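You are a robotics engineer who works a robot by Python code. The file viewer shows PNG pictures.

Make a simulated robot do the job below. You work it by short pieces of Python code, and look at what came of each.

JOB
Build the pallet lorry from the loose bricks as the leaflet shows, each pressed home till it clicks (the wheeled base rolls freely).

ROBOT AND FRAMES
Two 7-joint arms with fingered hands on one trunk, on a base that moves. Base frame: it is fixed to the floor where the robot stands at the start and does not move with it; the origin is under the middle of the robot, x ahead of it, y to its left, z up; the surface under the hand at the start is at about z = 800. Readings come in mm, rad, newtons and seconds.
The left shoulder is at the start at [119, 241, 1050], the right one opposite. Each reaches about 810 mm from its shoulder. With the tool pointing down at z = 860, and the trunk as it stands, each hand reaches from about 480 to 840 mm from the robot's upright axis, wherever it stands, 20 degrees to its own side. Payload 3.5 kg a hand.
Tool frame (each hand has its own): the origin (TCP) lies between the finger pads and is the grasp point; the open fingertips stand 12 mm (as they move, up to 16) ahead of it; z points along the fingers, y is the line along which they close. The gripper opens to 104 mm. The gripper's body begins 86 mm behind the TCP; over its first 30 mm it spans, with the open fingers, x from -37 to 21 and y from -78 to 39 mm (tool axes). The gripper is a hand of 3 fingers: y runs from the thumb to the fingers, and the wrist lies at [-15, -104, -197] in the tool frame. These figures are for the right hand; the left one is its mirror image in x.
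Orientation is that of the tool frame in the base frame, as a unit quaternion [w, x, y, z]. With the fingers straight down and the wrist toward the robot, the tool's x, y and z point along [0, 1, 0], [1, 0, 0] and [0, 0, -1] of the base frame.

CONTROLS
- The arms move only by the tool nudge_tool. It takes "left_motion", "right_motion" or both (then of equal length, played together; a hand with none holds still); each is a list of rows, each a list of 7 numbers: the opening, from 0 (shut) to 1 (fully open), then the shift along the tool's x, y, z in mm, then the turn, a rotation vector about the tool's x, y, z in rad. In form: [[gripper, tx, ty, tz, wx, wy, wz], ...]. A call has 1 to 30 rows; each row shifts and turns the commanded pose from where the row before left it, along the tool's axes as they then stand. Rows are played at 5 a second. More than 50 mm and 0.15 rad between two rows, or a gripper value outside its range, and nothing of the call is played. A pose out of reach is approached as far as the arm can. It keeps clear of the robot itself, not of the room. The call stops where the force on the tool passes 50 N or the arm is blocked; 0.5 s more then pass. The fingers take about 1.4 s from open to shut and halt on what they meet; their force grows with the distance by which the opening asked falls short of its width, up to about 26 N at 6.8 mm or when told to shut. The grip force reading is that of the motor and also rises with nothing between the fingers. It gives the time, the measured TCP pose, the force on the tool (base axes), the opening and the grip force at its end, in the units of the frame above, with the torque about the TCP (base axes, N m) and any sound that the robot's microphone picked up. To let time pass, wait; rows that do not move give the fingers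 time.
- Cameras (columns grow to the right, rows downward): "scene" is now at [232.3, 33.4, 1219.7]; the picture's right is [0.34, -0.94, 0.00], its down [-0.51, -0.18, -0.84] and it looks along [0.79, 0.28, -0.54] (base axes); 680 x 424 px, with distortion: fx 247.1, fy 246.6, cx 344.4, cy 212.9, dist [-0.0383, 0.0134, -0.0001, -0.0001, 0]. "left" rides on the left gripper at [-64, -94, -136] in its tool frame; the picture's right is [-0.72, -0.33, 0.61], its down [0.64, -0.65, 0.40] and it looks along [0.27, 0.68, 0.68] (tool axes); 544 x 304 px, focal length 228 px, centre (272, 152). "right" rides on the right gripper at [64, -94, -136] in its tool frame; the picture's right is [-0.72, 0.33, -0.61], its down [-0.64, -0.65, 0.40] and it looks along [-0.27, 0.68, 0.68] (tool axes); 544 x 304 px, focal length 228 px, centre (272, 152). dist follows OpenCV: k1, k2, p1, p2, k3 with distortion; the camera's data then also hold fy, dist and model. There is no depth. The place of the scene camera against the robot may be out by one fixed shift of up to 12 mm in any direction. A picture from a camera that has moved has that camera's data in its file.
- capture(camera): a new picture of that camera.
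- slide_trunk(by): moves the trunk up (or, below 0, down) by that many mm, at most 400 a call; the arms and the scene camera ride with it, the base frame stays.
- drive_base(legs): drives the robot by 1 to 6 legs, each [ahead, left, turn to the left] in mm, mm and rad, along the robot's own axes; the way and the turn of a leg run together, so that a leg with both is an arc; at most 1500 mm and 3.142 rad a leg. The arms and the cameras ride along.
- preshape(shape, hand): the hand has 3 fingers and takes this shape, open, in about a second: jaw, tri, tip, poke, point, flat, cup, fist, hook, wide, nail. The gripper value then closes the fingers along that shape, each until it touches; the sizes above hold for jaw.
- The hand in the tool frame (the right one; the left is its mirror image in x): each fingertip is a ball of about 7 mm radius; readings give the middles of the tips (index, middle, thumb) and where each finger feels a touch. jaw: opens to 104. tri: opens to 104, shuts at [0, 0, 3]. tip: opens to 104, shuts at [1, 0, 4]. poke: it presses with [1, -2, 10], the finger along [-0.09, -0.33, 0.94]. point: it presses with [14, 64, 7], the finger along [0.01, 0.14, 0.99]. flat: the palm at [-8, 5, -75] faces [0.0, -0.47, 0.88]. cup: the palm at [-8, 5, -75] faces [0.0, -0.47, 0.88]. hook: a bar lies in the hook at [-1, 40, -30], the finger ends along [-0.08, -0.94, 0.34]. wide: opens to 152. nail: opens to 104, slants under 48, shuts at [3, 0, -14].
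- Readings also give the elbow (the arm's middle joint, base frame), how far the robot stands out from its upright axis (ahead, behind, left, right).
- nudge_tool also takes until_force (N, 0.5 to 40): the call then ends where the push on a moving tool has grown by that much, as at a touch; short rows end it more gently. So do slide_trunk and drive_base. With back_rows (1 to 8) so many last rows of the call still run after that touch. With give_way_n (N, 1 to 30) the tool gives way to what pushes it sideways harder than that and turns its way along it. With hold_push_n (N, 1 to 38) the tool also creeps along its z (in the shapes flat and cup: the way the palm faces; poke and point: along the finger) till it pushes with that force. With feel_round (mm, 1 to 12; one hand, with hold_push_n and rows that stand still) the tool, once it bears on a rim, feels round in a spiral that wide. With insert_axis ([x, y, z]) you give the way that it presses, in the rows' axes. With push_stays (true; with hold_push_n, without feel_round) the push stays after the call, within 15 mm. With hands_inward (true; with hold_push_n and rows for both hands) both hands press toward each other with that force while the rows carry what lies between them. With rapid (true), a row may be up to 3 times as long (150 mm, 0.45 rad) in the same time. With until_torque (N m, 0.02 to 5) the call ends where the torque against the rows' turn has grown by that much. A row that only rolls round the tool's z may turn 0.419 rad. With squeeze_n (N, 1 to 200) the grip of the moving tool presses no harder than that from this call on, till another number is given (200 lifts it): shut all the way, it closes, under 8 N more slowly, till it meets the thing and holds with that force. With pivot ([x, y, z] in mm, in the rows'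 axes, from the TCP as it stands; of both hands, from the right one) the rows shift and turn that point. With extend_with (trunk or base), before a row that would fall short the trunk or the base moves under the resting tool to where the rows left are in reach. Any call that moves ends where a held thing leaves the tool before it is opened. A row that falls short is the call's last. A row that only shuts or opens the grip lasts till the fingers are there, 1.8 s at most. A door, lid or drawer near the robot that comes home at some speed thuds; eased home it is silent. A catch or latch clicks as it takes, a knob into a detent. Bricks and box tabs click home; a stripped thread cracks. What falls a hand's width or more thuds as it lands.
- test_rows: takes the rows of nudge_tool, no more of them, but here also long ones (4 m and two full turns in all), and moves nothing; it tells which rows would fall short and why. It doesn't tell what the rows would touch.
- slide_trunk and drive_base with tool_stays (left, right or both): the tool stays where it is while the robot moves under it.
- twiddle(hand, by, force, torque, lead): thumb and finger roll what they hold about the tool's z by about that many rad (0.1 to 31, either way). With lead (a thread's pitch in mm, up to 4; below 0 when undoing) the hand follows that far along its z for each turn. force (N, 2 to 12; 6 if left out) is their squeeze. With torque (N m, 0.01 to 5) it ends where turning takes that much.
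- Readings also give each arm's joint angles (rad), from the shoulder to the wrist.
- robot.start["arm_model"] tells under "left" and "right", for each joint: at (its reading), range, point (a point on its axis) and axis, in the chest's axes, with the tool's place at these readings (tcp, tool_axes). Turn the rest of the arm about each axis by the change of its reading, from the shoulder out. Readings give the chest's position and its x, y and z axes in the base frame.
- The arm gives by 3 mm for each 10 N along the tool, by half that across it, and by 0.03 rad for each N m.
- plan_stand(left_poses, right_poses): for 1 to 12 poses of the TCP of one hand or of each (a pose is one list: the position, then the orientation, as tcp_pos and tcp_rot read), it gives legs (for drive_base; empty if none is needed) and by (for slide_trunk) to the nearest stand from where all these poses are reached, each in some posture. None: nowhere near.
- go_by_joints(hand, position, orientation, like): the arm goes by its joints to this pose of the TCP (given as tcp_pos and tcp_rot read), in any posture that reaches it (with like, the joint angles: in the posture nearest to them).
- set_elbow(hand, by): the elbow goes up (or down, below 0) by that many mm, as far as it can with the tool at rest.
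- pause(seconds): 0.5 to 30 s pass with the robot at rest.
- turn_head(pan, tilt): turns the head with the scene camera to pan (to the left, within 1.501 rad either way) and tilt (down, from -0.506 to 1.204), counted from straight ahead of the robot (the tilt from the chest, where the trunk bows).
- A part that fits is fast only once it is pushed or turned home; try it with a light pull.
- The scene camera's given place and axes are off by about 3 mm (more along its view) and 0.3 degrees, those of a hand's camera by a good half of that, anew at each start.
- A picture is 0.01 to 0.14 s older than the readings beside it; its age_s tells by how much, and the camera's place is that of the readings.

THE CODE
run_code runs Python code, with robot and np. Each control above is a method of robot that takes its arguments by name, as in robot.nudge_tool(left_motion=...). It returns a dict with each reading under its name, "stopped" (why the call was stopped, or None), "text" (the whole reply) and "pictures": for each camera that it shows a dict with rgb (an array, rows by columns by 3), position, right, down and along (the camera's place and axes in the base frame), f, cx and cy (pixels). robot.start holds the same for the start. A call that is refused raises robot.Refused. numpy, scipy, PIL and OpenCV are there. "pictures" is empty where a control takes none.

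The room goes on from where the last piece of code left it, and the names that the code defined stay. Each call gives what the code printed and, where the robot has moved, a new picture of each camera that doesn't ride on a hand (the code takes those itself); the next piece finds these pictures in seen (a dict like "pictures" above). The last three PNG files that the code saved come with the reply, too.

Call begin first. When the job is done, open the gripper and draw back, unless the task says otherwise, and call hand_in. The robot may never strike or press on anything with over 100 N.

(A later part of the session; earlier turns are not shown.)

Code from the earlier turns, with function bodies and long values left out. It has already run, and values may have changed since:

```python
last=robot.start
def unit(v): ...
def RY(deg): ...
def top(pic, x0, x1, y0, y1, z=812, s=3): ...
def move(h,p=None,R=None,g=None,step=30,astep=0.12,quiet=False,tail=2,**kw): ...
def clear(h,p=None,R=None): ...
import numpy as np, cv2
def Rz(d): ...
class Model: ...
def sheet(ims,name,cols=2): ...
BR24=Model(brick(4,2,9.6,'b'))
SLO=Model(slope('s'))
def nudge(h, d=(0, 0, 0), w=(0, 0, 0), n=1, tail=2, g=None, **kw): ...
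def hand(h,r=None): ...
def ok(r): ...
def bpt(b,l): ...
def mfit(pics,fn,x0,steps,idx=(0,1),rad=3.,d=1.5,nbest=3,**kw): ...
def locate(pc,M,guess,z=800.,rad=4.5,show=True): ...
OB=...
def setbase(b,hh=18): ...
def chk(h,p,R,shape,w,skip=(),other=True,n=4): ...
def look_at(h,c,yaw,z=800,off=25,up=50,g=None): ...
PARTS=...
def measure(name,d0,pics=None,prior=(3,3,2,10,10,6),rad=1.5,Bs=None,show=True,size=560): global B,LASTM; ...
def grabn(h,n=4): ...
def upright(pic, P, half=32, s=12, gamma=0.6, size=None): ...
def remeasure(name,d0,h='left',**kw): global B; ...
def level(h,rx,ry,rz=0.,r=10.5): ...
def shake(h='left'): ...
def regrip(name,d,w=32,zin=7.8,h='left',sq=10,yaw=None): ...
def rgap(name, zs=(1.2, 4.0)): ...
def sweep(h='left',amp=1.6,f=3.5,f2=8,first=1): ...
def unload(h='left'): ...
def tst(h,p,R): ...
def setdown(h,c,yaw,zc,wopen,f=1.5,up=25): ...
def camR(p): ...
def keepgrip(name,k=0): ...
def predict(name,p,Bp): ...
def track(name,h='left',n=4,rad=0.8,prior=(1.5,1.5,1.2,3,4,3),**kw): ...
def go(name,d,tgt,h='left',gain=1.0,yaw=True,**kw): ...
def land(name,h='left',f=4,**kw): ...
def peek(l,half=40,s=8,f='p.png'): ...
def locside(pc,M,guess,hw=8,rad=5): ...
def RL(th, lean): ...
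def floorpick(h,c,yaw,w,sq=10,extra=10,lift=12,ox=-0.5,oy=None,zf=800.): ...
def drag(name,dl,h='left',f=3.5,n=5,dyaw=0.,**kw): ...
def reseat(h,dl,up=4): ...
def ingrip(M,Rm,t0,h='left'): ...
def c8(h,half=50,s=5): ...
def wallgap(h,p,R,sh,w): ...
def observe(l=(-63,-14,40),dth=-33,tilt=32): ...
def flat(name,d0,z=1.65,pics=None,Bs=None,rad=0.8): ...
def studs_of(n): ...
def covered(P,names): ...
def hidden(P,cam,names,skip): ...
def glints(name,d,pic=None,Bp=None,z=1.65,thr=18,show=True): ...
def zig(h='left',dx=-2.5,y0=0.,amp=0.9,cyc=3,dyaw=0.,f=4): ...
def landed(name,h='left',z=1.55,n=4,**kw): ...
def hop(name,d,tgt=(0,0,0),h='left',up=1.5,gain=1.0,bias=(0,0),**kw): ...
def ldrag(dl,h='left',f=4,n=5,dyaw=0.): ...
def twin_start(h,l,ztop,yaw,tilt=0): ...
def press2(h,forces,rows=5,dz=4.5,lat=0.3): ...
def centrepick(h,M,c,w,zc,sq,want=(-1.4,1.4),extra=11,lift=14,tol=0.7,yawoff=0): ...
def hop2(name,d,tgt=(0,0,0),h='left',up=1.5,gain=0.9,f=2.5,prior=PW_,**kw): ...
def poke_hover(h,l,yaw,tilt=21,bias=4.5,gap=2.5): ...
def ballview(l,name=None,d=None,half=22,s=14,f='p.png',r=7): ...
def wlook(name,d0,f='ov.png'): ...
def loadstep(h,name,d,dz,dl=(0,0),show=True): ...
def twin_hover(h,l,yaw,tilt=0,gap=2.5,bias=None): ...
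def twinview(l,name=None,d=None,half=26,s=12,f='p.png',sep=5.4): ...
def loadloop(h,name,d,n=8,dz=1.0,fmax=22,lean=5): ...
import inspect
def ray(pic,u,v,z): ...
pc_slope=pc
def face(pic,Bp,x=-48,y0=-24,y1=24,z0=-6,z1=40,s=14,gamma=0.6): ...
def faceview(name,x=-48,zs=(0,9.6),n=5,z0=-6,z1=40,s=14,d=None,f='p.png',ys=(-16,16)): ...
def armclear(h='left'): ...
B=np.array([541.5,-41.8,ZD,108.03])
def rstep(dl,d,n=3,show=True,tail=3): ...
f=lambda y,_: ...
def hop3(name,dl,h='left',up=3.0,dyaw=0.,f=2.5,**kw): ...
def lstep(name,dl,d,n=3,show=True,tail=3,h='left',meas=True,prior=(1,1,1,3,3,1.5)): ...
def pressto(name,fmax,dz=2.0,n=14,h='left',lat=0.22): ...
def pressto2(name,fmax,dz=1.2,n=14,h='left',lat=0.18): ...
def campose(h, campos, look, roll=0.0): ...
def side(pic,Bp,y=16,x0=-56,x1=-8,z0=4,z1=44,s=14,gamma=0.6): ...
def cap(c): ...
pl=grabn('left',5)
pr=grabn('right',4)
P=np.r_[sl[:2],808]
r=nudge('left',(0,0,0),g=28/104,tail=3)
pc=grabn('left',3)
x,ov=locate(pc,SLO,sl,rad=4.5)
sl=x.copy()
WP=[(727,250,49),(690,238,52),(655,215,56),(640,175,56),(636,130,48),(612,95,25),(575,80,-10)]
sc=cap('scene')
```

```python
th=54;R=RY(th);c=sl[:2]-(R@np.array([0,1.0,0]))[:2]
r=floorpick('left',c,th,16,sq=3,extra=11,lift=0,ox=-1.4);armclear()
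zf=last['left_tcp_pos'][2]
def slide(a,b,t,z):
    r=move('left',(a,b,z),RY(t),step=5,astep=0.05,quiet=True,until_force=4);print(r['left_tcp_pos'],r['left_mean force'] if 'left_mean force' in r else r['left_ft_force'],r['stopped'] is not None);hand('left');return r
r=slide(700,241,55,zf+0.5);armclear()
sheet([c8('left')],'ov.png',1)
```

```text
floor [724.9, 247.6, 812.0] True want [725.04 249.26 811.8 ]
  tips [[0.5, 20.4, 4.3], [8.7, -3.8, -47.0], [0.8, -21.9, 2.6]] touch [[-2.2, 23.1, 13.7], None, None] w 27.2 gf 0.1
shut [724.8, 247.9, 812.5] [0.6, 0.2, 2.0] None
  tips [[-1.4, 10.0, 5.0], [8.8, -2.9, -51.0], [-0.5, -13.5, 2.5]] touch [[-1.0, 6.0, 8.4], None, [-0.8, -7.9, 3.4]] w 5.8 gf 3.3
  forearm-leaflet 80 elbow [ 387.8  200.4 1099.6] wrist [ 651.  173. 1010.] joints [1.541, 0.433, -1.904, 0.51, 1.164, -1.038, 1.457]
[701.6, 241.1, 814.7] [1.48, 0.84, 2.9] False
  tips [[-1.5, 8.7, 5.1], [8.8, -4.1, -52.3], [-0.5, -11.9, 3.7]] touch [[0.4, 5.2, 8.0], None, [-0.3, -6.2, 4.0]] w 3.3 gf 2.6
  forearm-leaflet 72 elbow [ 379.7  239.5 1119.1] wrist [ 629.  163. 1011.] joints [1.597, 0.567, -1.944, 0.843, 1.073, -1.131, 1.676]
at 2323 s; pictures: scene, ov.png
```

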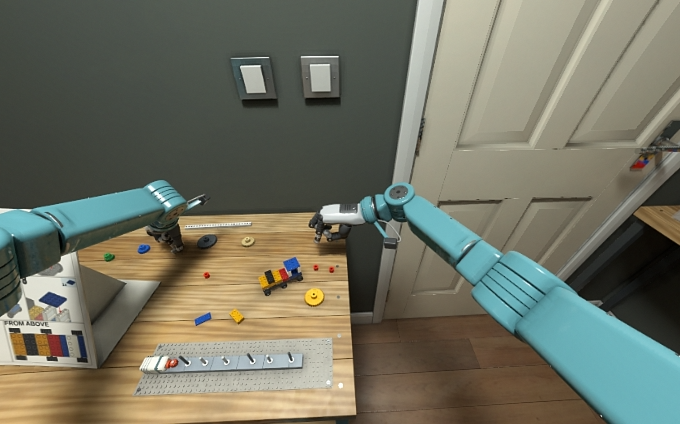

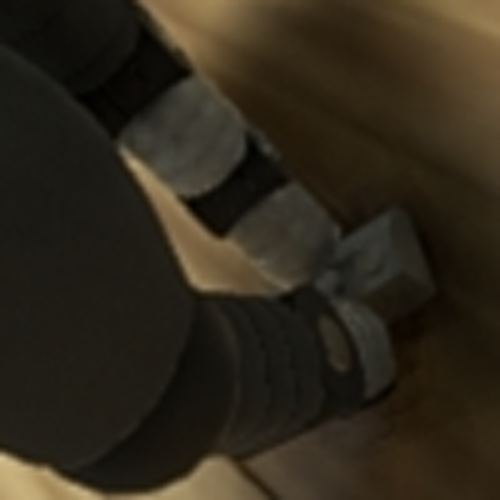

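```python
for a,b,t in[(672,219,58),(648,185,58),(638,140,52)]:
    r=slide(a,b,t,813.6);armclear()
    if r['stopped'] or not last['left_touch']: break
sheet([c8('left')],'ov.png',1)
```

```text
left t 2324.9 pos [684.2, 227.9, 815.6] q [0.0, 0.284, 0.959, 0.001] F [-0.7, -0.1, 2.2] w 3.8 gf 2.7 stop stopped in row 7 (left hand): the force on the tool changed by as much as was asked; the commanded pose now lies on the row's line, as far along as the tool got
   > left joints allow a turn about the tool's z of: [1.047, -0.349]
   > stopped in row 7 (left hand): the force on the tool changed by as much as was asked; the commanded pose now lies on the row's line, as far along as the tool got
[684.2, 227.9, 815.6] [-0.7, -0.1, 2.2] True
  tips [[-1.0, 6.7, 3.9], [8.8, -4.1, -52.3], [-0.5, -11.9, 3.7]] touch [[-1.0, 4.9, 7.7], None, [0.6, -6.6, 5.7]] w 3.8 gf 2.7
  forearm-leaflet 78 elbow [ 379.2  249.6 1119.9] wrist [ 615.  148. 1012.] joints [1.616, 0.607, -1.944, 0.991, 1.038, -1.206, 1.792]
at 2325 s; pictures: scene, ov.png
```

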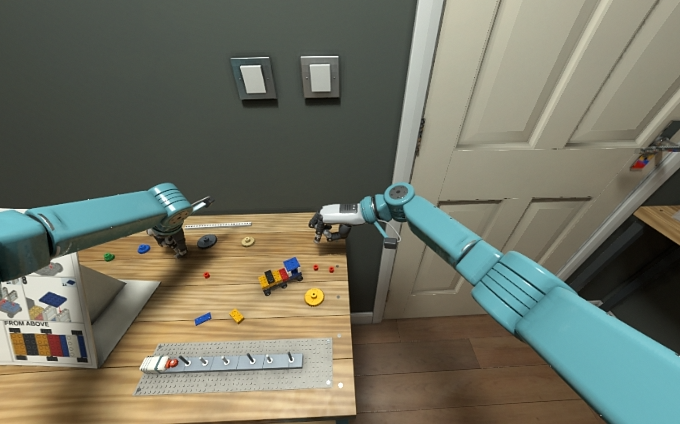

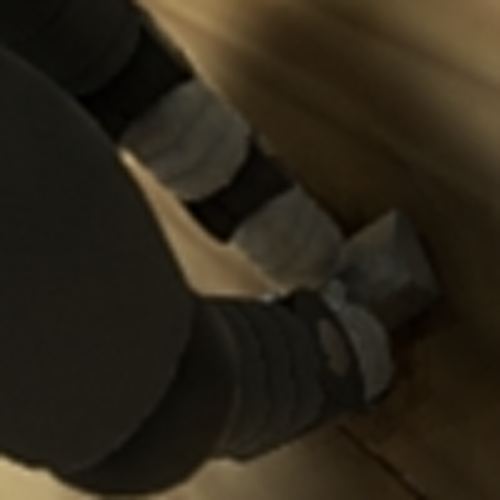

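```python
def slide(a,b,t,z):
    r=move('left',(a,b,z),RY(t),step=4,astep=0.04,quiet=True,until_force=5,squeeze_n=2);print(r['left_tcp_pos'],r['left_mean force'] if 'left_mean force' in r else r['left_ft_force'],r['stopped'] is not None);hand('left');return r
for a,b,t in[(665,210,58),(648,182,58),(638,140,52)]:
    r=slide(a,b,t,815.0);armclear()
    if r['stopped'] or not last['left_touch']: break
sheet([c8('left')],'ov.png',1)
```

```text
[664.0, 210.3, 813.7] [2.33, 1.09, 6.43] False
  tips [[-1.0, 9.5, 3.9], [10.2, -3.2, -50.3], [0.5, -11.9, 3.2]] touch [[0.8, 7.3, 8.9], None, [-1.9, -5.4, 4.9]] w 6.7 gf 2.0
  forearm-leaflet 89 elbow [ 375.7  259.7 1125.3] wrist [ 597.  131. 1011.] joints [1.627, 0.637, -1.943, 1.126, 1.009, -1.274, 1.895]
[650.0, 183.0, 815.3] [0.45, 0.74, 2.41] False
  tips [[-1.0, 9.5, 3.9], [10.2, -3.2, -50.3], [0.5, -11.9, 3.2]] touch [[-1.8, 6.6, 8.7], None, [-0.5, -6.1, 4.9]] w 6.7 gf 1.7
  forearm-leaflet 107 elbow [ 378.3  254.5 1126.1] wrist [ 583.  103. 1013.] joints [1.63, 0.623, -1.934, 1.22, 0.99, -1.346, 1.981]
[637.9, 139.6, 813.7] [0.64, 0.67, 3.06] False
  tips [[-1.0, 9.5, 3.9], [10.2, -3.2, -50.3], [0.5, -11.9, 3.2]] touch [[-0.5, 5.5, 8.2], None, [-1.2, -5.7, 4.5]] w 6.5 gf 2.4
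  forearm-leaflet 130 elbow [ 382.2  244.  1125.2] wrist [ 561.   66. 1010.] joints [1.649, 0.588, -1.958, 1.33, 0.96, -1.363, 2.026]
at 2332 s; pictures: scene, ov.png
```

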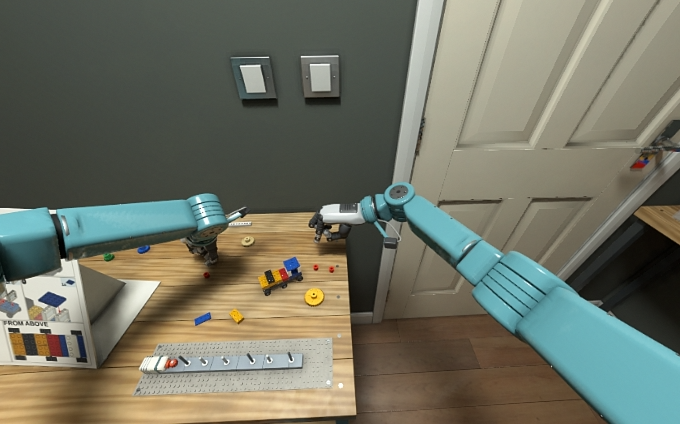

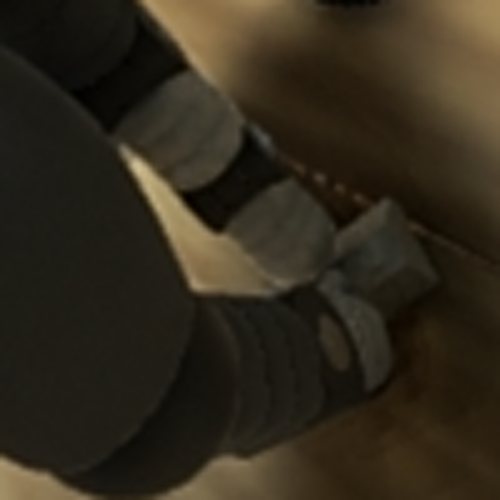

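```python
for a,b,t in[(626,102,36),(606,86,8),(588,80,-22)]:
    chk('left',(a,b,814),RY(t),'tip',14,skip=('slope',),n=3)
    r=slide(a,b,t,815.0);armclear()
    if r['stopped'] or not last['left_touch']: break
sheet([c8('left')],'ov.png',1)
```

```text
chk left [(38.3, 'bush3'), (39.9, 'ggear'), (49.9, 'beige')]
[625.9, 100.4, 815.3] [-0.06, 0.7, 2.95] False
  tips [[0.2, 7.4, 4.0], [10.2, -3.2, -50.3], [0.5, -11.9, 3.2]] touch [[-0.9, 5.0, 7.8], None, [-0.2, -6.9, 5.7]] w 5.0 gf 2.3
  forearm-leaflet 141 elbow [ 379.3  252.4 1134.7] wrist [ 533.   52. 1013.] joints [1.667, 0.609, -1.981, 1.468, 0.883, -1.26, 1.922]
chk left [(42.8, 'beige'), (45.5, 'bush3'), (61.3, 'ggear')]
[606.3, 87.2, 816.4] [0.22, 0.6, 2.03] False
  tips [[0.2, 7.4, 4.0], [10.2, -3.2, -50.3], [0.5, -11.9, 3.2]] touch [[-1.7, 4.7, 8.2], None, [0.5, -6.7, 5.3]] w 6.6 gf 2.0
  forearm-leaflet 135 elbow [ 360.3  292.  1143.2] wrist [ 502.   88. 1014.] joints [1.717, 0.752, -2.047, 1.667, 0.761, -0.984, 1.616]
chk left [(45.3, 'bush3'), (53.5, 'beige'), (73.2, 'wheels')]
[586.5, 79.4, 814.4] [1.5, 0.43, 4.61] False
  tips [[-1.1, 8.3, 5.0], [10.2, -3.2, -50.3], [-0.6, -11.8, 3.2]] touch [[-2.5, 6.0, 9.0], None, [-0.2, -5.9, 7.2]] w 6.8 gf 1.8
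  forearm-leaflet 115 elbow [ 346.   316.7 1155.3] wrist [ 495.  134. 1011.] joints [1.784, 0.855, -2.155, 1.703, 0.841, -0.579, 1.122]
at 2341 s; pictures: scene, ov.png
```

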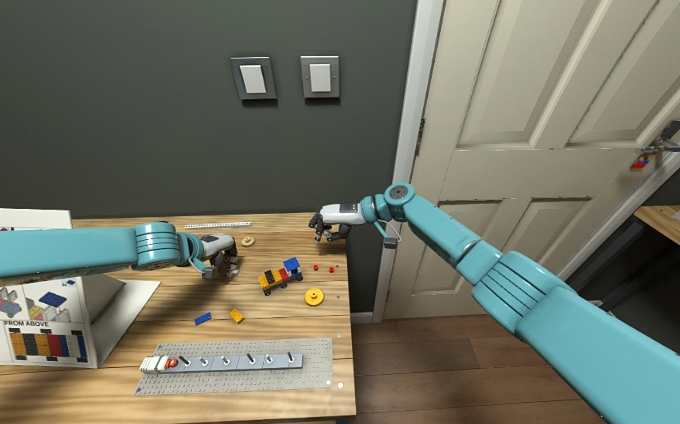

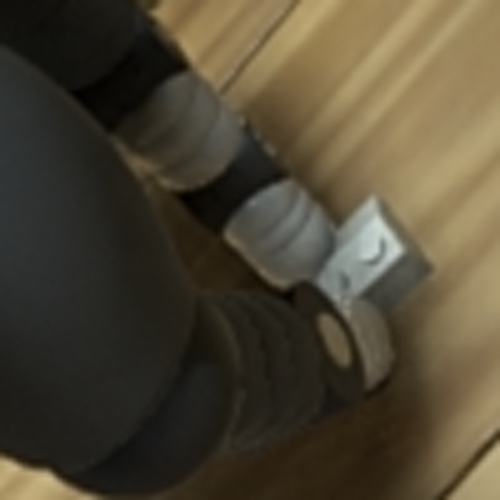

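```python
r=nudge('left',(0,0,0.5),g=30/104,tail=3);hand('left')
ok(nudge('left',(0,0,35),n=4,tail=0))
pc=look_at('left',(587,80),72,z=809,off=20,up=36,g=43/104)
pc=grabn('left',4)
best=None
for yw in(68,78,88):
    f=lambda y,_:(pc,[(SLO,Rz(y[2]),np.r_[y[:2],800.])])
    x,sd,co=mfit([pc],f,[588,80,yw],[.3,.3,1],rad=4.5);print(x,co)
    if best is None or co[0]<best[1]: best=(x,co[0])
x,ov=locate(pc,SLO,best[0],rad=2)
sheet([ov],'ov.png',1)
print(vars(SLO).keys(),[m for m in dir(SLO) if not m.startswith('_')]);print({k:(np.shape(v)) for k,v in vars(SLO).items()});print({k:(np.shape(v)) for k,v in vars(BR24).items()})
```

```text
tips [[0.0, 21.9, 4.0], [9.3, -3.8, -47.2], [-0.3, -23.3, 3.0]] touch None w 29.5 gf 0.1
left (wall,leaflet) {'tcp': (269, 233), 'wrist': (300, 276), 'cam': (220, 304), 'fore': (354, 210), 'elbow': (464, 178)}
[588.88  80.09  73.35] [0.393]
[588.9   80.09  73.29] [0.394]
[588.82  80.15  73.4 ] [0.397]
loc [588.87  80.11  73.36] [0.03 0.05 0.2 ] [0.393]
dict_keys(['prims', 'sl', 'lab', 'pi', 'V', 'N', 'V0', 'names', 'li', 'C', 'level']) ['C', 'N', 'V', 'V0', 'draw', 'lab', 'level', 'li', 'names', 'pi', 'prims', 'sl']
{'prims': (5,), 'sl': (39, 2), 'lab': (39,), 'pi': (39,), 'V': (254, 3), 'N': (39, 3), 'V0': (39, 3), 'names': (15,), 'li': (39,), 'C': (5, 3), 'level': (5,)}
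{'prims': (9,), 'sl': (70, 2), 'lab': (70,), 'pi': (70,), 'V': (472, 3), 'N': (70, 3), 'V0': (70, 3), 'names': (14,), 'li': (70,), 'C': (9, 3), 'level': (9,)}
at 2349 s; pictures: scene, ov.png
```

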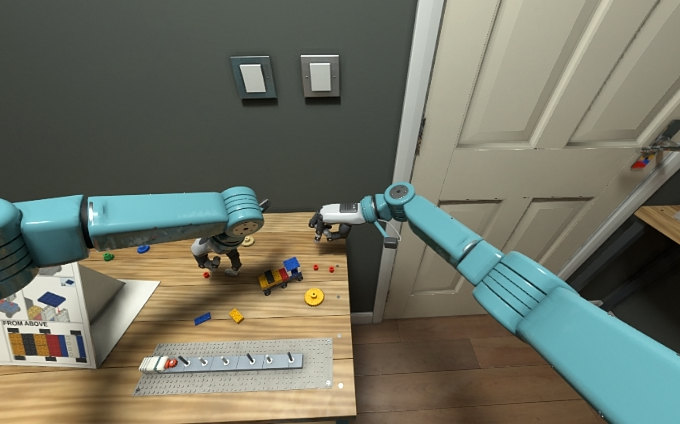

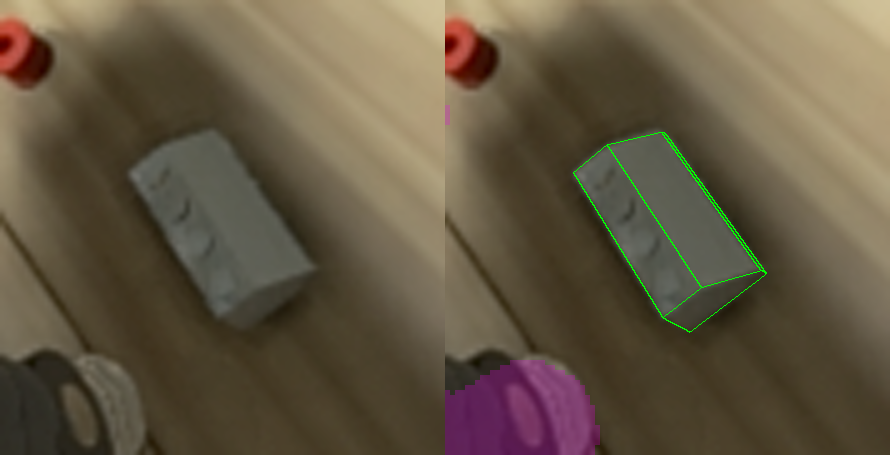

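```python
sl=x.copy();OB['slope']=(sl[0],sl[1],sl[2],16,8,11.3);R=RY(sl[2]);c=sl[:2]+(R@np.array([3.2,0,0]))[:2]
chk('left',(c[0],c[1],812),R,'tip',43,skip=('slope',));tst('left',(c[0],c[1],812),R)
r=floorpick('left',c,sl[2],32,sq=9,extra=10,lift=12,ox=-1.4)
shake('left')
print(SLO.level,BR24.level,SLO.C,SLO.names)
```

```text
chk left [(14.4, 'bush3'), (32.1, 'base'), (35.4, 'wheels'), (78.9, 'otherhand')]
left [586.  81. 812.] every row is in reach | left fingertips at the last pose, as now bent (base frame): [[594.0, 108.0, 808.0], [576.0, 80.0, 859.0], [577.0, 52.0, 810.0]]
floor [583.8, 80.2, 812.8] True want [584.15  80.37 811.8 ]
  tips [[-0.6, 28.0, 4.3], [9.3, -3.8, -47.2], [0.0, -28.5, 3.6]] touch [[-3.0, 31.5, 11.8], None, None] w 41.8 gf 0.1
shut [583.9, 80.1, 813.0] [1.1, -0.4, 1.2] None
  tips [[-0.1, 20.3, 4.2], [9.2, -2.9, -56.1], [-0.1, -21.1, 3.4]] touch [[0.3, 16.3, 5.4], None, [0.0, -16.2, 2.2]] w 27.4 gf 9.0
lift [584.8, 81.1, 825.6] None
  tips [[-0.1, 20.3, 4.2], [9.0, -1.3, -57.0], [-0.1, -21.1, 3.4]] touch [[-0.2, 16.8, 4.2], None, [-0.6, -16.1, 2.8]] w 27.4 gf 9.1
None
  tips [[-0.1, 20.3, 4.2], [9.0, -1.3, -57.0], [0.5, -22.0, 2.4]] touch [[0.5, 16.1, 4.1], None, [-0.1, -15.7, 3.2]] w 26.4 gf 8.9
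[0.   9.59 9.59 9.59 9.59] [0.   9.59 9.59 9.59 9.59 9.59 9.59 9.59 9.59] [[  0.    0.    4.8]
 [-12.    4.    9.6]
 [ -4.    4.    9.6]
 [  4.    4.    9.6]
 [ 12.    4.    9.6]] ['sback', 'sbot', 'slip', 'sslope', 'sss0', 'sss1', 'sss2', 'sss3', 'sss4', 'sss5', 'sss6', 'sst', 'stop', 'sx-1', 'sx1']
at 2366 s; pictures: scene, ov.png
```

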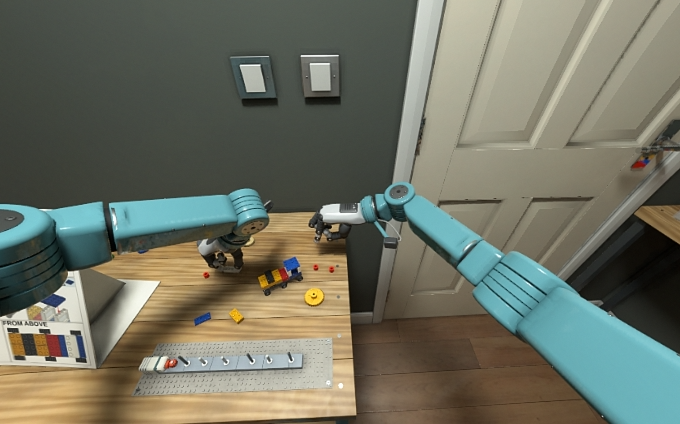

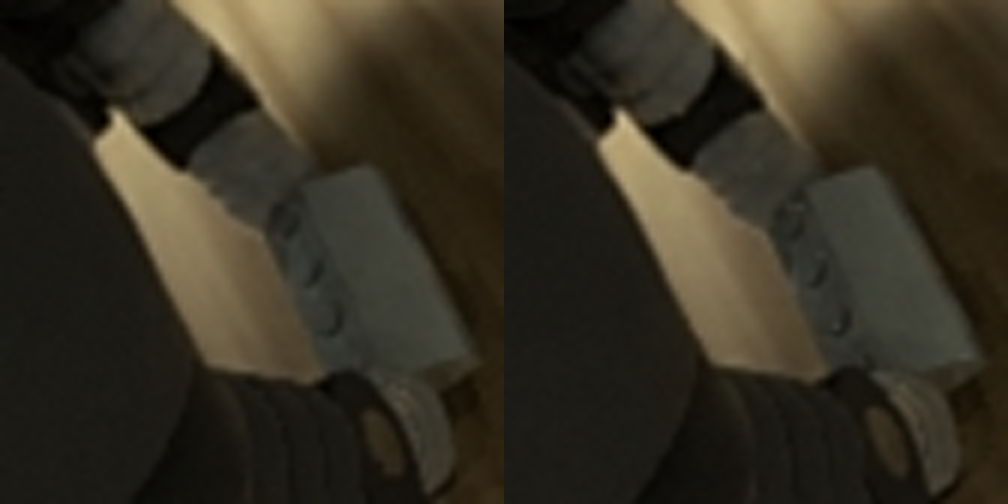

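```python
del OB['slope'];setbase(B,50)
Rn=RY(B[3]-90);tg=np.array([-1.4-3.2,1.5,12.6])
P=bpt(B,(-32,0,32+9))-Rn@tg;chk('left',P,Rn,'tip',30,skip=('base','wheels'))
ok(move('left',(585,70,882),RY(60),quiet=True,step=12,astep=0.08,tail=0))
ok(move('left',P+[0,0,12],Rn,quiet=True,step=12,astep=0.08));ok(move('left',P,Rn,quiet=True,step=5,tail=3));hand('left')
d=remeasure('slope',[0,0,9,0,0,0],prior=(3,3,2,6,10,6),rad=3)
```

```text
chk left [(52.0, 'ygear'), (62.1, 'otherhand'), (70.9, 'bush1'), (95.5, 'bush2')]
  tips [[-0.1, 20.3, 4.2], [9.0, -1.3, -57.0], [0.5, -22.0, 2.4]] touch [[-0.1, 16.5, 4.1], None, [0.1, -15.0, 2.9]] w 24.2 gf 8.5
  lorry by left [540.3  -42.76 816.05 107.42] [0.05 0.06 0.13 0.04] [0.403]
  lorry by right [538.99 -40.4  815.23 107.33] [0.04 0.16 0.09 0.05] [0.438]
  part slope d [-1.23  0.29  9.29 -1.67  0.87 -0.67] sd [0.06 0.08 0.06 0.3  0.53 0.29] [0.471, 0.514]
at 2373 s; pictures: scene, ov.png
```

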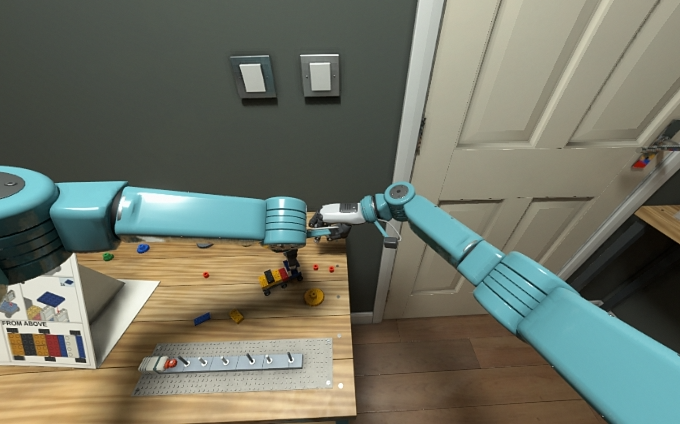

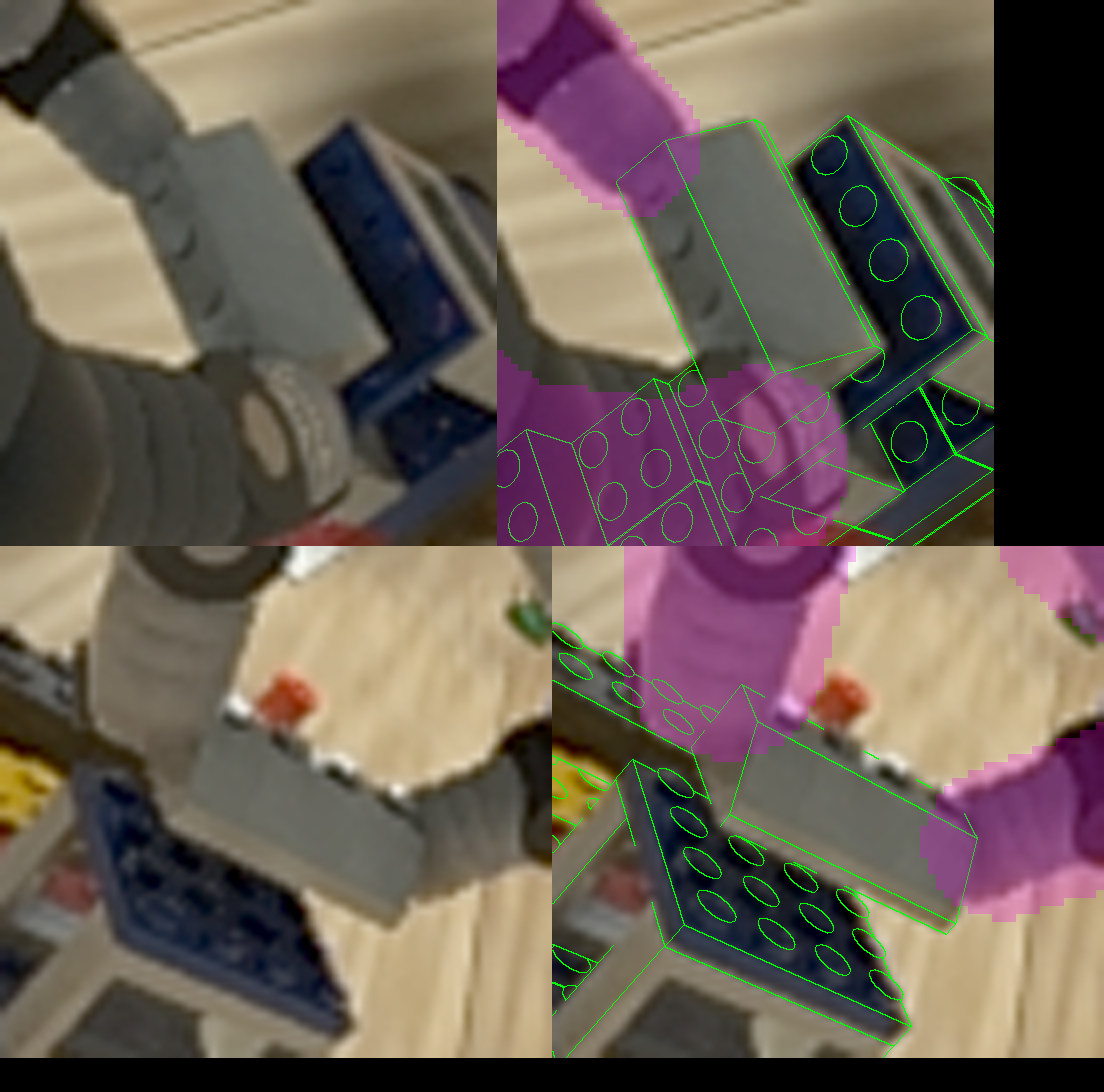

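```python
keepgrip('slope')
ok(level('left',1.3,0,0.5,r=12))
d=track('slope',show=False);keepgrip('slope')
d=go('slope',d,(0,0,4.0))
fv=faceview('slope',x=-40,zs=(32,32+d[2],33.7+d[2]),d=d,z0=22,z1=52,s=14)
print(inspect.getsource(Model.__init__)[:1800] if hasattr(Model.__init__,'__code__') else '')
print(SLO.prims[0])
```

```text
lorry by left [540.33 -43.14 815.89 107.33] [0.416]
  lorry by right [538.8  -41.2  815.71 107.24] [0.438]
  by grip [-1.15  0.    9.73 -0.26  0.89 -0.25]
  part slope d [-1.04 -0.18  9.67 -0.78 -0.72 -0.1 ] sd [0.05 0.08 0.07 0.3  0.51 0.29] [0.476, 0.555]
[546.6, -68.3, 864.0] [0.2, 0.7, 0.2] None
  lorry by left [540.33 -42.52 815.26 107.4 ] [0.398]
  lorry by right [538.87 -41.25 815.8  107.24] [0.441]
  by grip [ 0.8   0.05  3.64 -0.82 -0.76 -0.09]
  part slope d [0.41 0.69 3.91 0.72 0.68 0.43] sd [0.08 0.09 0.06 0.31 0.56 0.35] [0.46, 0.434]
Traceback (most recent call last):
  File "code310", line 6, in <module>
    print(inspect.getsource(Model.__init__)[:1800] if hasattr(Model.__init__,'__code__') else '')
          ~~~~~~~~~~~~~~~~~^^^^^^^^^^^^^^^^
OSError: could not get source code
at 2375 s; pictures: scene, ov.png, p.png
```

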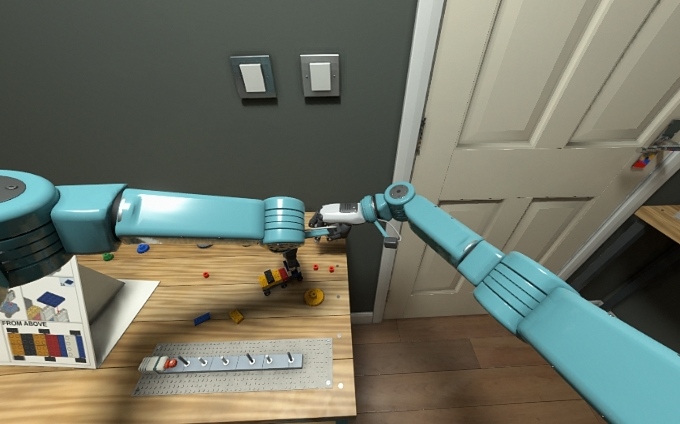

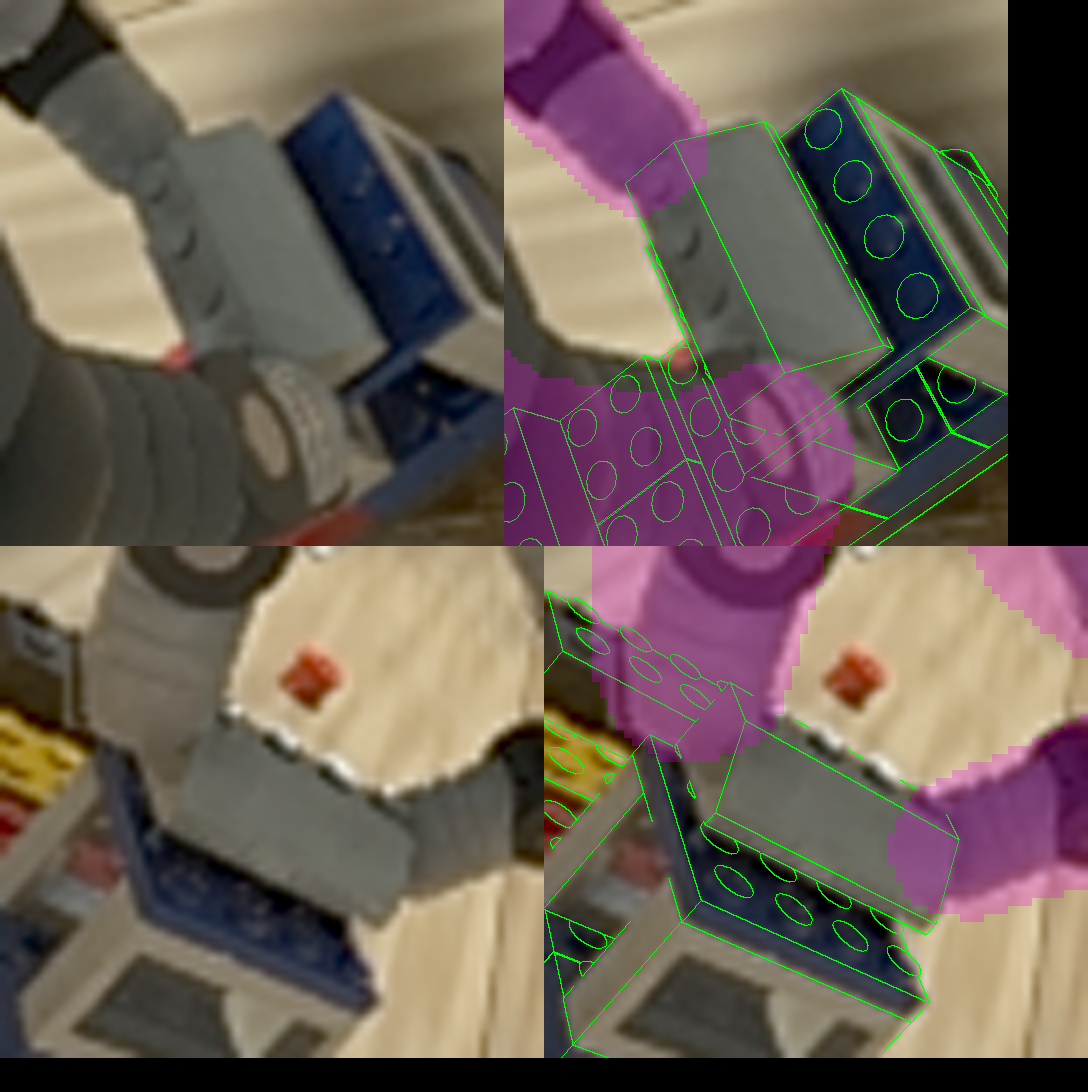

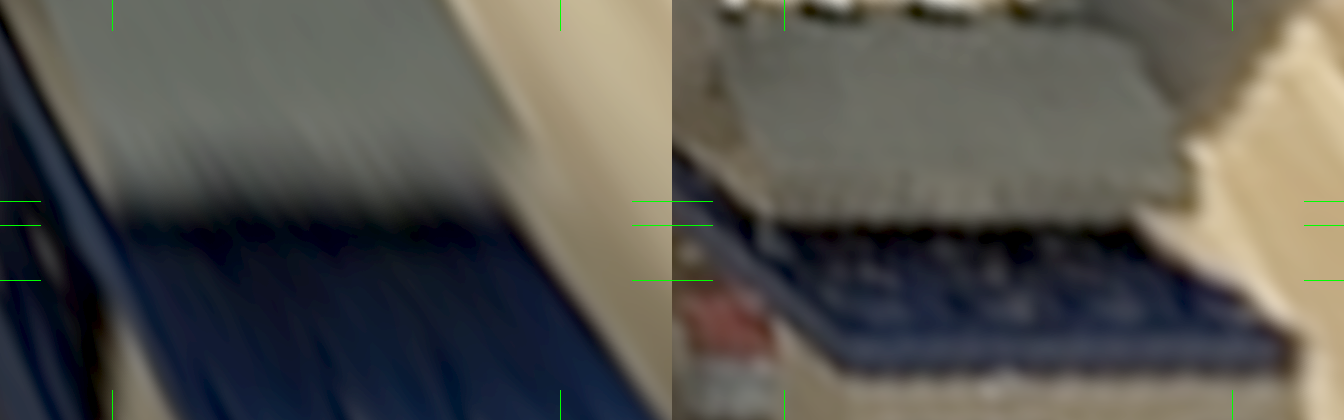

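```python
print(SLO.prims[0]);print(type(SLO.prims[1]),len(SLO.prims[1]));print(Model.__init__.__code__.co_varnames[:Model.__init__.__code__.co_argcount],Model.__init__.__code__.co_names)
print(BR24.names)
```

```text
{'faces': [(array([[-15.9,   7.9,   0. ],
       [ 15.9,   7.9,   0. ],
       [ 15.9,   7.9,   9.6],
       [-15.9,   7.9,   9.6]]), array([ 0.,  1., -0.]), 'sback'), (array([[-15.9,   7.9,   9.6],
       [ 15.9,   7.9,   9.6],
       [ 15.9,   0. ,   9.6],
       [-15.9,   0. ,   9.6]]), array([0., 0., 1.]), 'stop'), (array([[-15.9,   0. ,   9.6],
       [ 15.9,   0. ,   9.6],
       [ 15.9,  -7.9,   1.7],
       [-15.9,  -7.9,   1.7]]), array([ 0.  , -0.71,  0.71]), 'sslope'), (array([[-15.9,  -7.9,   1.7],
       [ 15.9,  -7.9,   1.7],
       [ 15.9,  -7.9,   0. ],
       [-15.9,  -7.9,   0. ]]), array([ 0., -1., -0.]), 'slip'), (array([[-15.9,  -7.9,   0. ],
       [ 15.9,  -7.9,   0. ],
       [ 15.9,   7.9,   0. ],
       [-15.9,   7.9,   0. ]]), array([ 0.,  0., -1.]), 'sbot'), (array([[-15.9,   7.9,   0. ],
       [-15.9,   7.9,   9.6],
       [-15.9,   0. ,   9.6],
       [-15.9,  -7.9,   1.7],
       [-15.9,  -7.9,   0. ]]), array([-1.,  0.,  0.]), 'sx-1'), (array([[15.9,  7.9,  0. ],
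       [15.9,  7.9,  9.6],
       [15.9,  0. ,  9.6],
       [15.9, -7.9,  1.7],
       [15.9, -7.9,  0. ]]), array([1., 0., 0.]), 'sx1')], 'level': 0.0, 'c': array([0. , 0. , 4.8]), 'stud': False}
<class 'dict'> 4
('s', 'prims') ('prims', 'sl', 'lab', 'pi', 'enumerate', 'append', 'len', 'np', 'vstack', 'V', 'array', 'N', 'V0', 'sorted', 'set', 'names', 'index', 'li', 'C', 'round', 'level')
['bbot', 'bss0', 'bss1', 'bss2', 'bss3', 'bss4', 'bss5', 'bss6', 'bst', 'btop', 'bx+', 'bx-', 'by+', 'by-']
at 2375 s; pictures: none, as the robot has not moved
```

```python
import copy
def mkslope(lip):
    pr=copy.deepcopy(SLO.prims);F=[]
    for V,N,l in pr[0]['faces']:
        V=V.copy();V[np.isclose(V[:,2],1.7),2]=lip
        if l=='sslope': N=unit(np.array([0,-(9.6-lip),7.9]))
        F.append((V,N,l))
    pr[0]['faces']=F
    # studs as in the plain bricks
    bs=[copy.deepcopy(q) for q in BR24.prims[1:] if q['c'][1]>0]
    return Model([pr[0]]+bs)
pics,Bs,d0=LASTM
for lip in(1.7,2.4,3.2,3.8):
    M=mkslope(lip);PARTS['slope']=(M,)+PARTS['slope'][1:]
    print(lip,end=' ');measure('slope',d0,pics=pics,Bs=Bs,rad=0.8,prior=(1.5,1.5,1.2,3,4,3),show=(lip==3.2))
```

```text
1.7   part slope d [0.36 0.75 3.97 0.75 0.53 0.51] sd [0.08 0.09 0.05 0.31 0.59 0.33] [0.461, 0.444]
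2.4   part slope d [0.45 0.81 3.93 1.01 0.29 0.67] sd [0.09 0.09 0.05 0.31 0.59 0.34] [0.462, 0.444]
3.2   part slope d [ 0.66  0.82  3.9   1.09 -0.17  0.71] sd [0.09 0.09 0.06 0.3  0.52 0.35] [0.46, 0.443]
3.8   part slope d [ 1.04  0.68  3.78  0.98 -0.13  0.2 ] sd [0.07 0.09 0.05 0.3  0.55 0.31] [0.461, 0.441]
at 2375 s; pictures: ov.png
```

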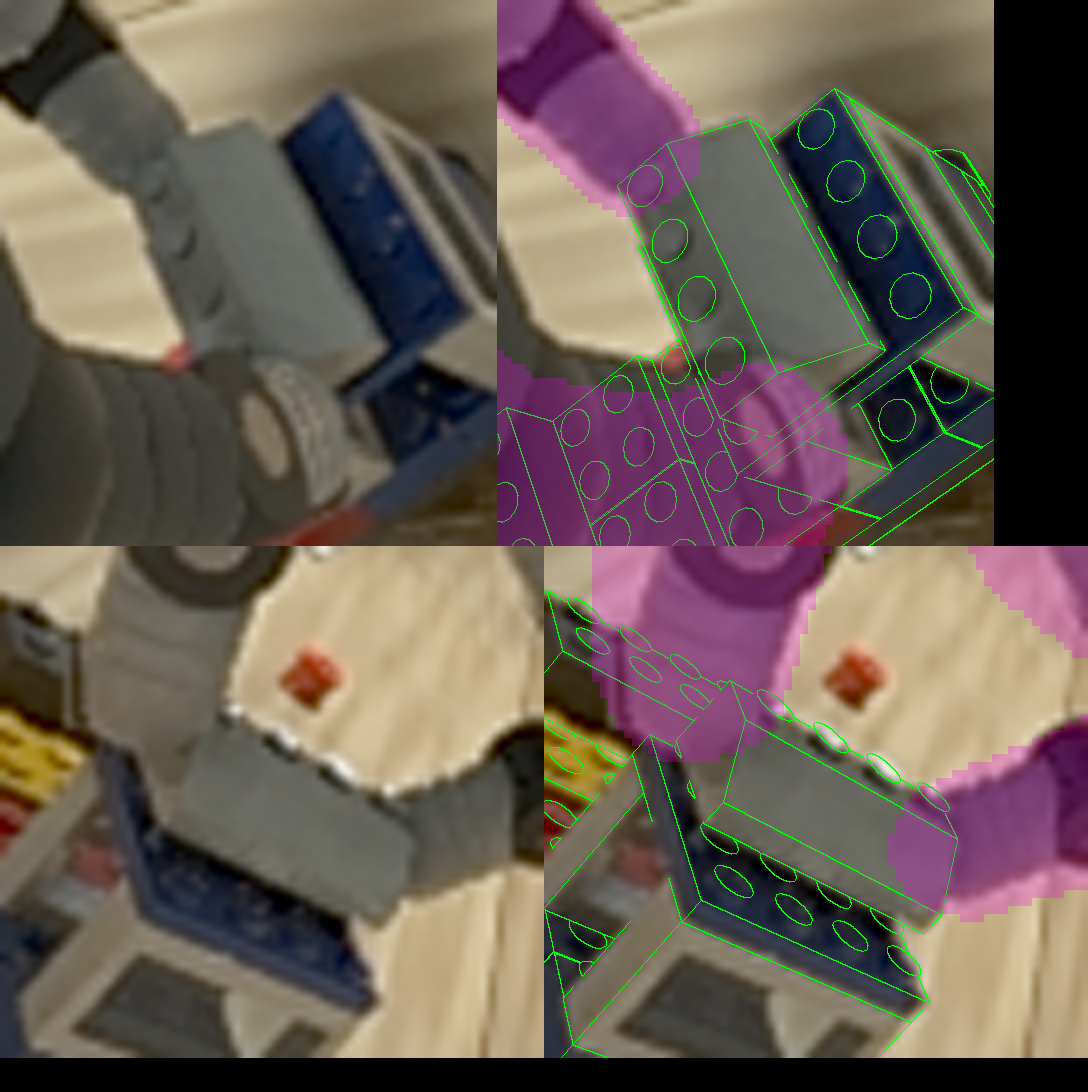

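```python
SLO2=mkslope(3.2);PARTS['slope']=(SLO2,)+PARTS['slope'][1:]
d,Bs=measure('slope',d0,pics=pics,Bs=Bs,rad=0.8,prior=(1.5,1.5,1.2,3,4,3),show=False);keepgrip('slope')
d=hop3('slope',(-0.7,-0.7),up=0.5,dyaw=-0.4);hand('left')
fv=faceview('slope',x=-40,zs=(32,32+d[2],35.2+d[2]),d=d,z0=22,z1=52,s=14)
```

```text
part slope d [ 0.66  0.82  3.9   1.09 -0.17  0.71] sd [0.09 0.09 0.06 0.3  0.52 0.35] [0.46, 0.443]
hop [546.6, -69.6, 861.3] [-0.8, -0.4, 2.3]
  by grip (landed) [-0.69  0.07  1.55  0.    0.    0.26] lorry [540.01 -43.31 815.66 107.29] [539.11 -41.47 815.57 107.27]
  part slope d [-1.25 -0.32  2.12  0.01 -0.69 -0.28] sd [0.08 0.1  0.06 0.34 0.45 0.31] [0.37, 0.44]
  tips [[-0.1, 20.3, 4.2], [9.0, -1.3, -57.0], [-0.5, -20.3, 3.1]] touch [[-0.5, 16.4, 3.5], None, [-0.1, -16.0, 3.0]] w 28.0 gf 8.9
at 2380 s; pictures: scene, ov.png, p.png
```

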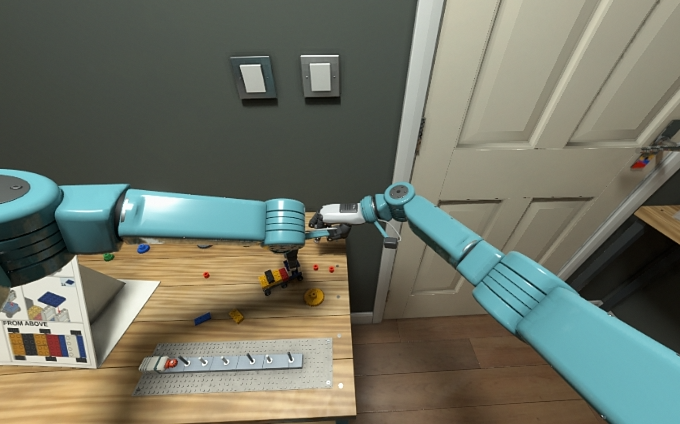

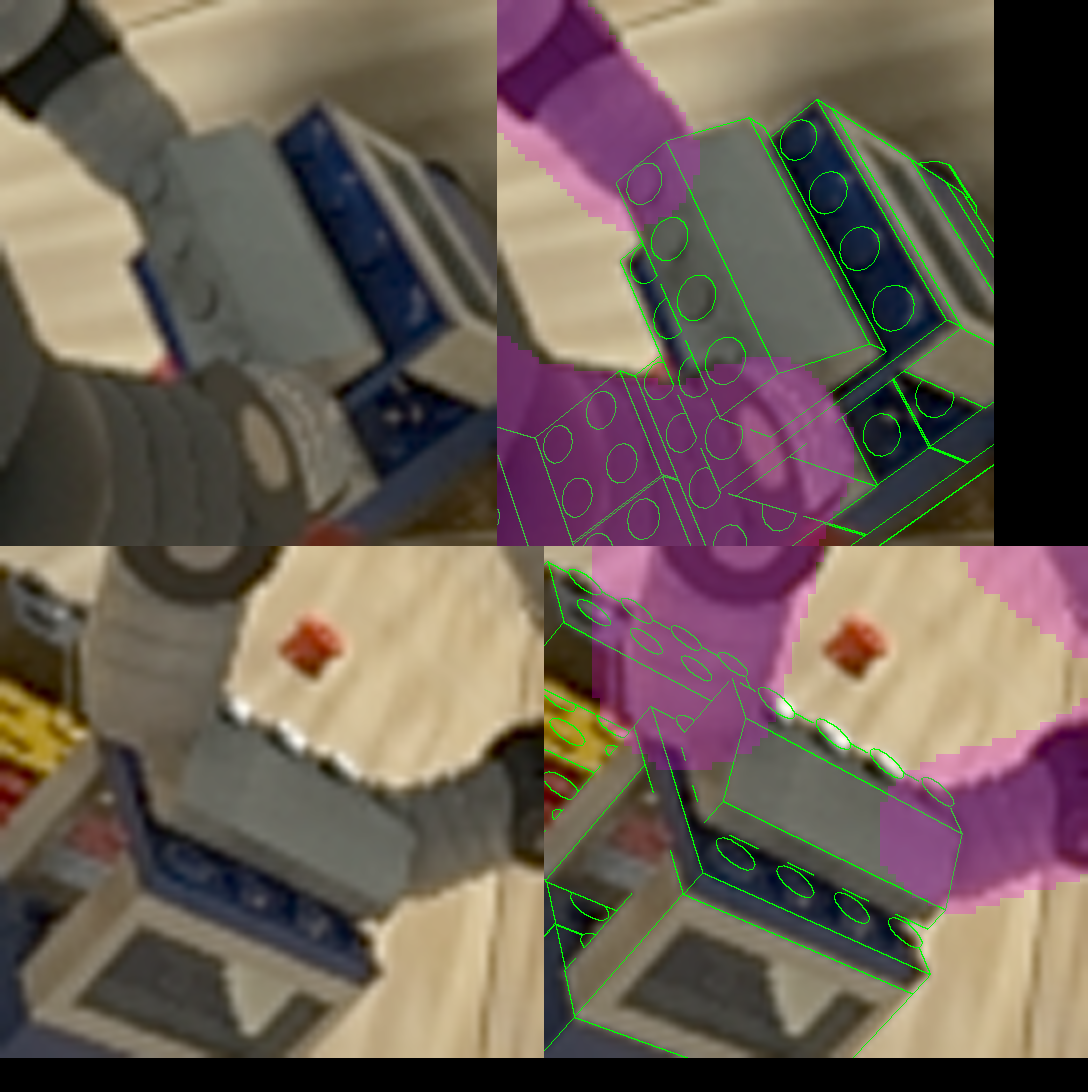

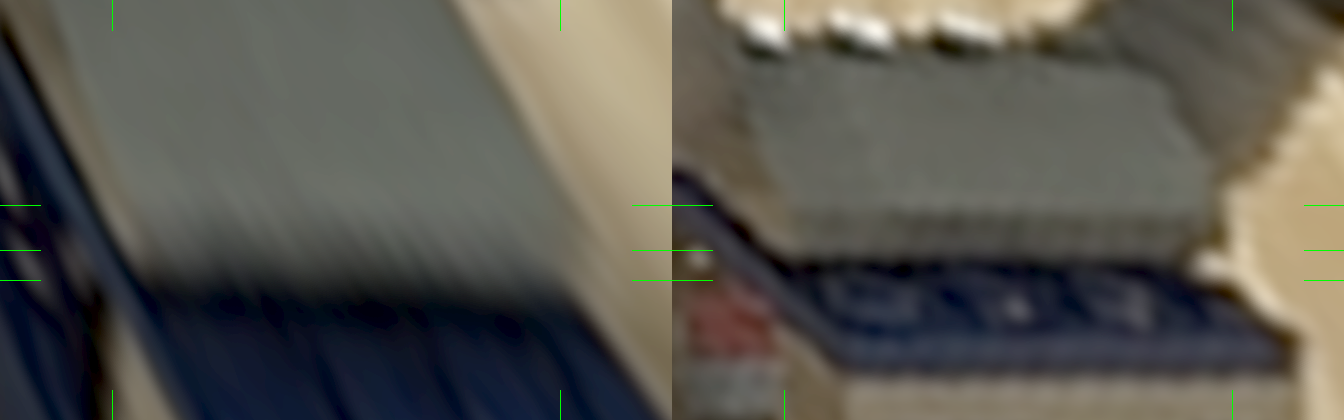

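```python
keepgrip('slope')
d=hop3('slope',(0.8,0.2),up=3,dyaw=1.0);hand('left')
fv=faceview('slope',x=-40,zs=(32,32+d[2],35.2+d[2]),d=d,z0=22,z1=52,s=14)
```

```text
hop [547.2, -69.9, 860.2] [0.1, -0.1, 1.2]
  by grip (landed) [ 0.69 -0.11  1.55  0.    0.    0.72] lorry [540.6  -45.15 815.38 107.27] [539.31 -42.5  815.81 107.22]
  part slope d [ 0.7  -0.56  1.85  0.51  0.37  2.07] sd [0.08 0.1  0.07 0.33 0.43 0.34] [0.39, 0.45]
  tips [[-0.1, 20.3, 4.2], [9.0, -1.3, -57.0], [-2.3, -20.7, 3.5]] touch [[0.0, 15.8, 3.9], None, [-1.8, -16.0, 3.0]] w 28.2 gf 9.2
at 2384 s; pictures: scene, ov.png, p.png
```

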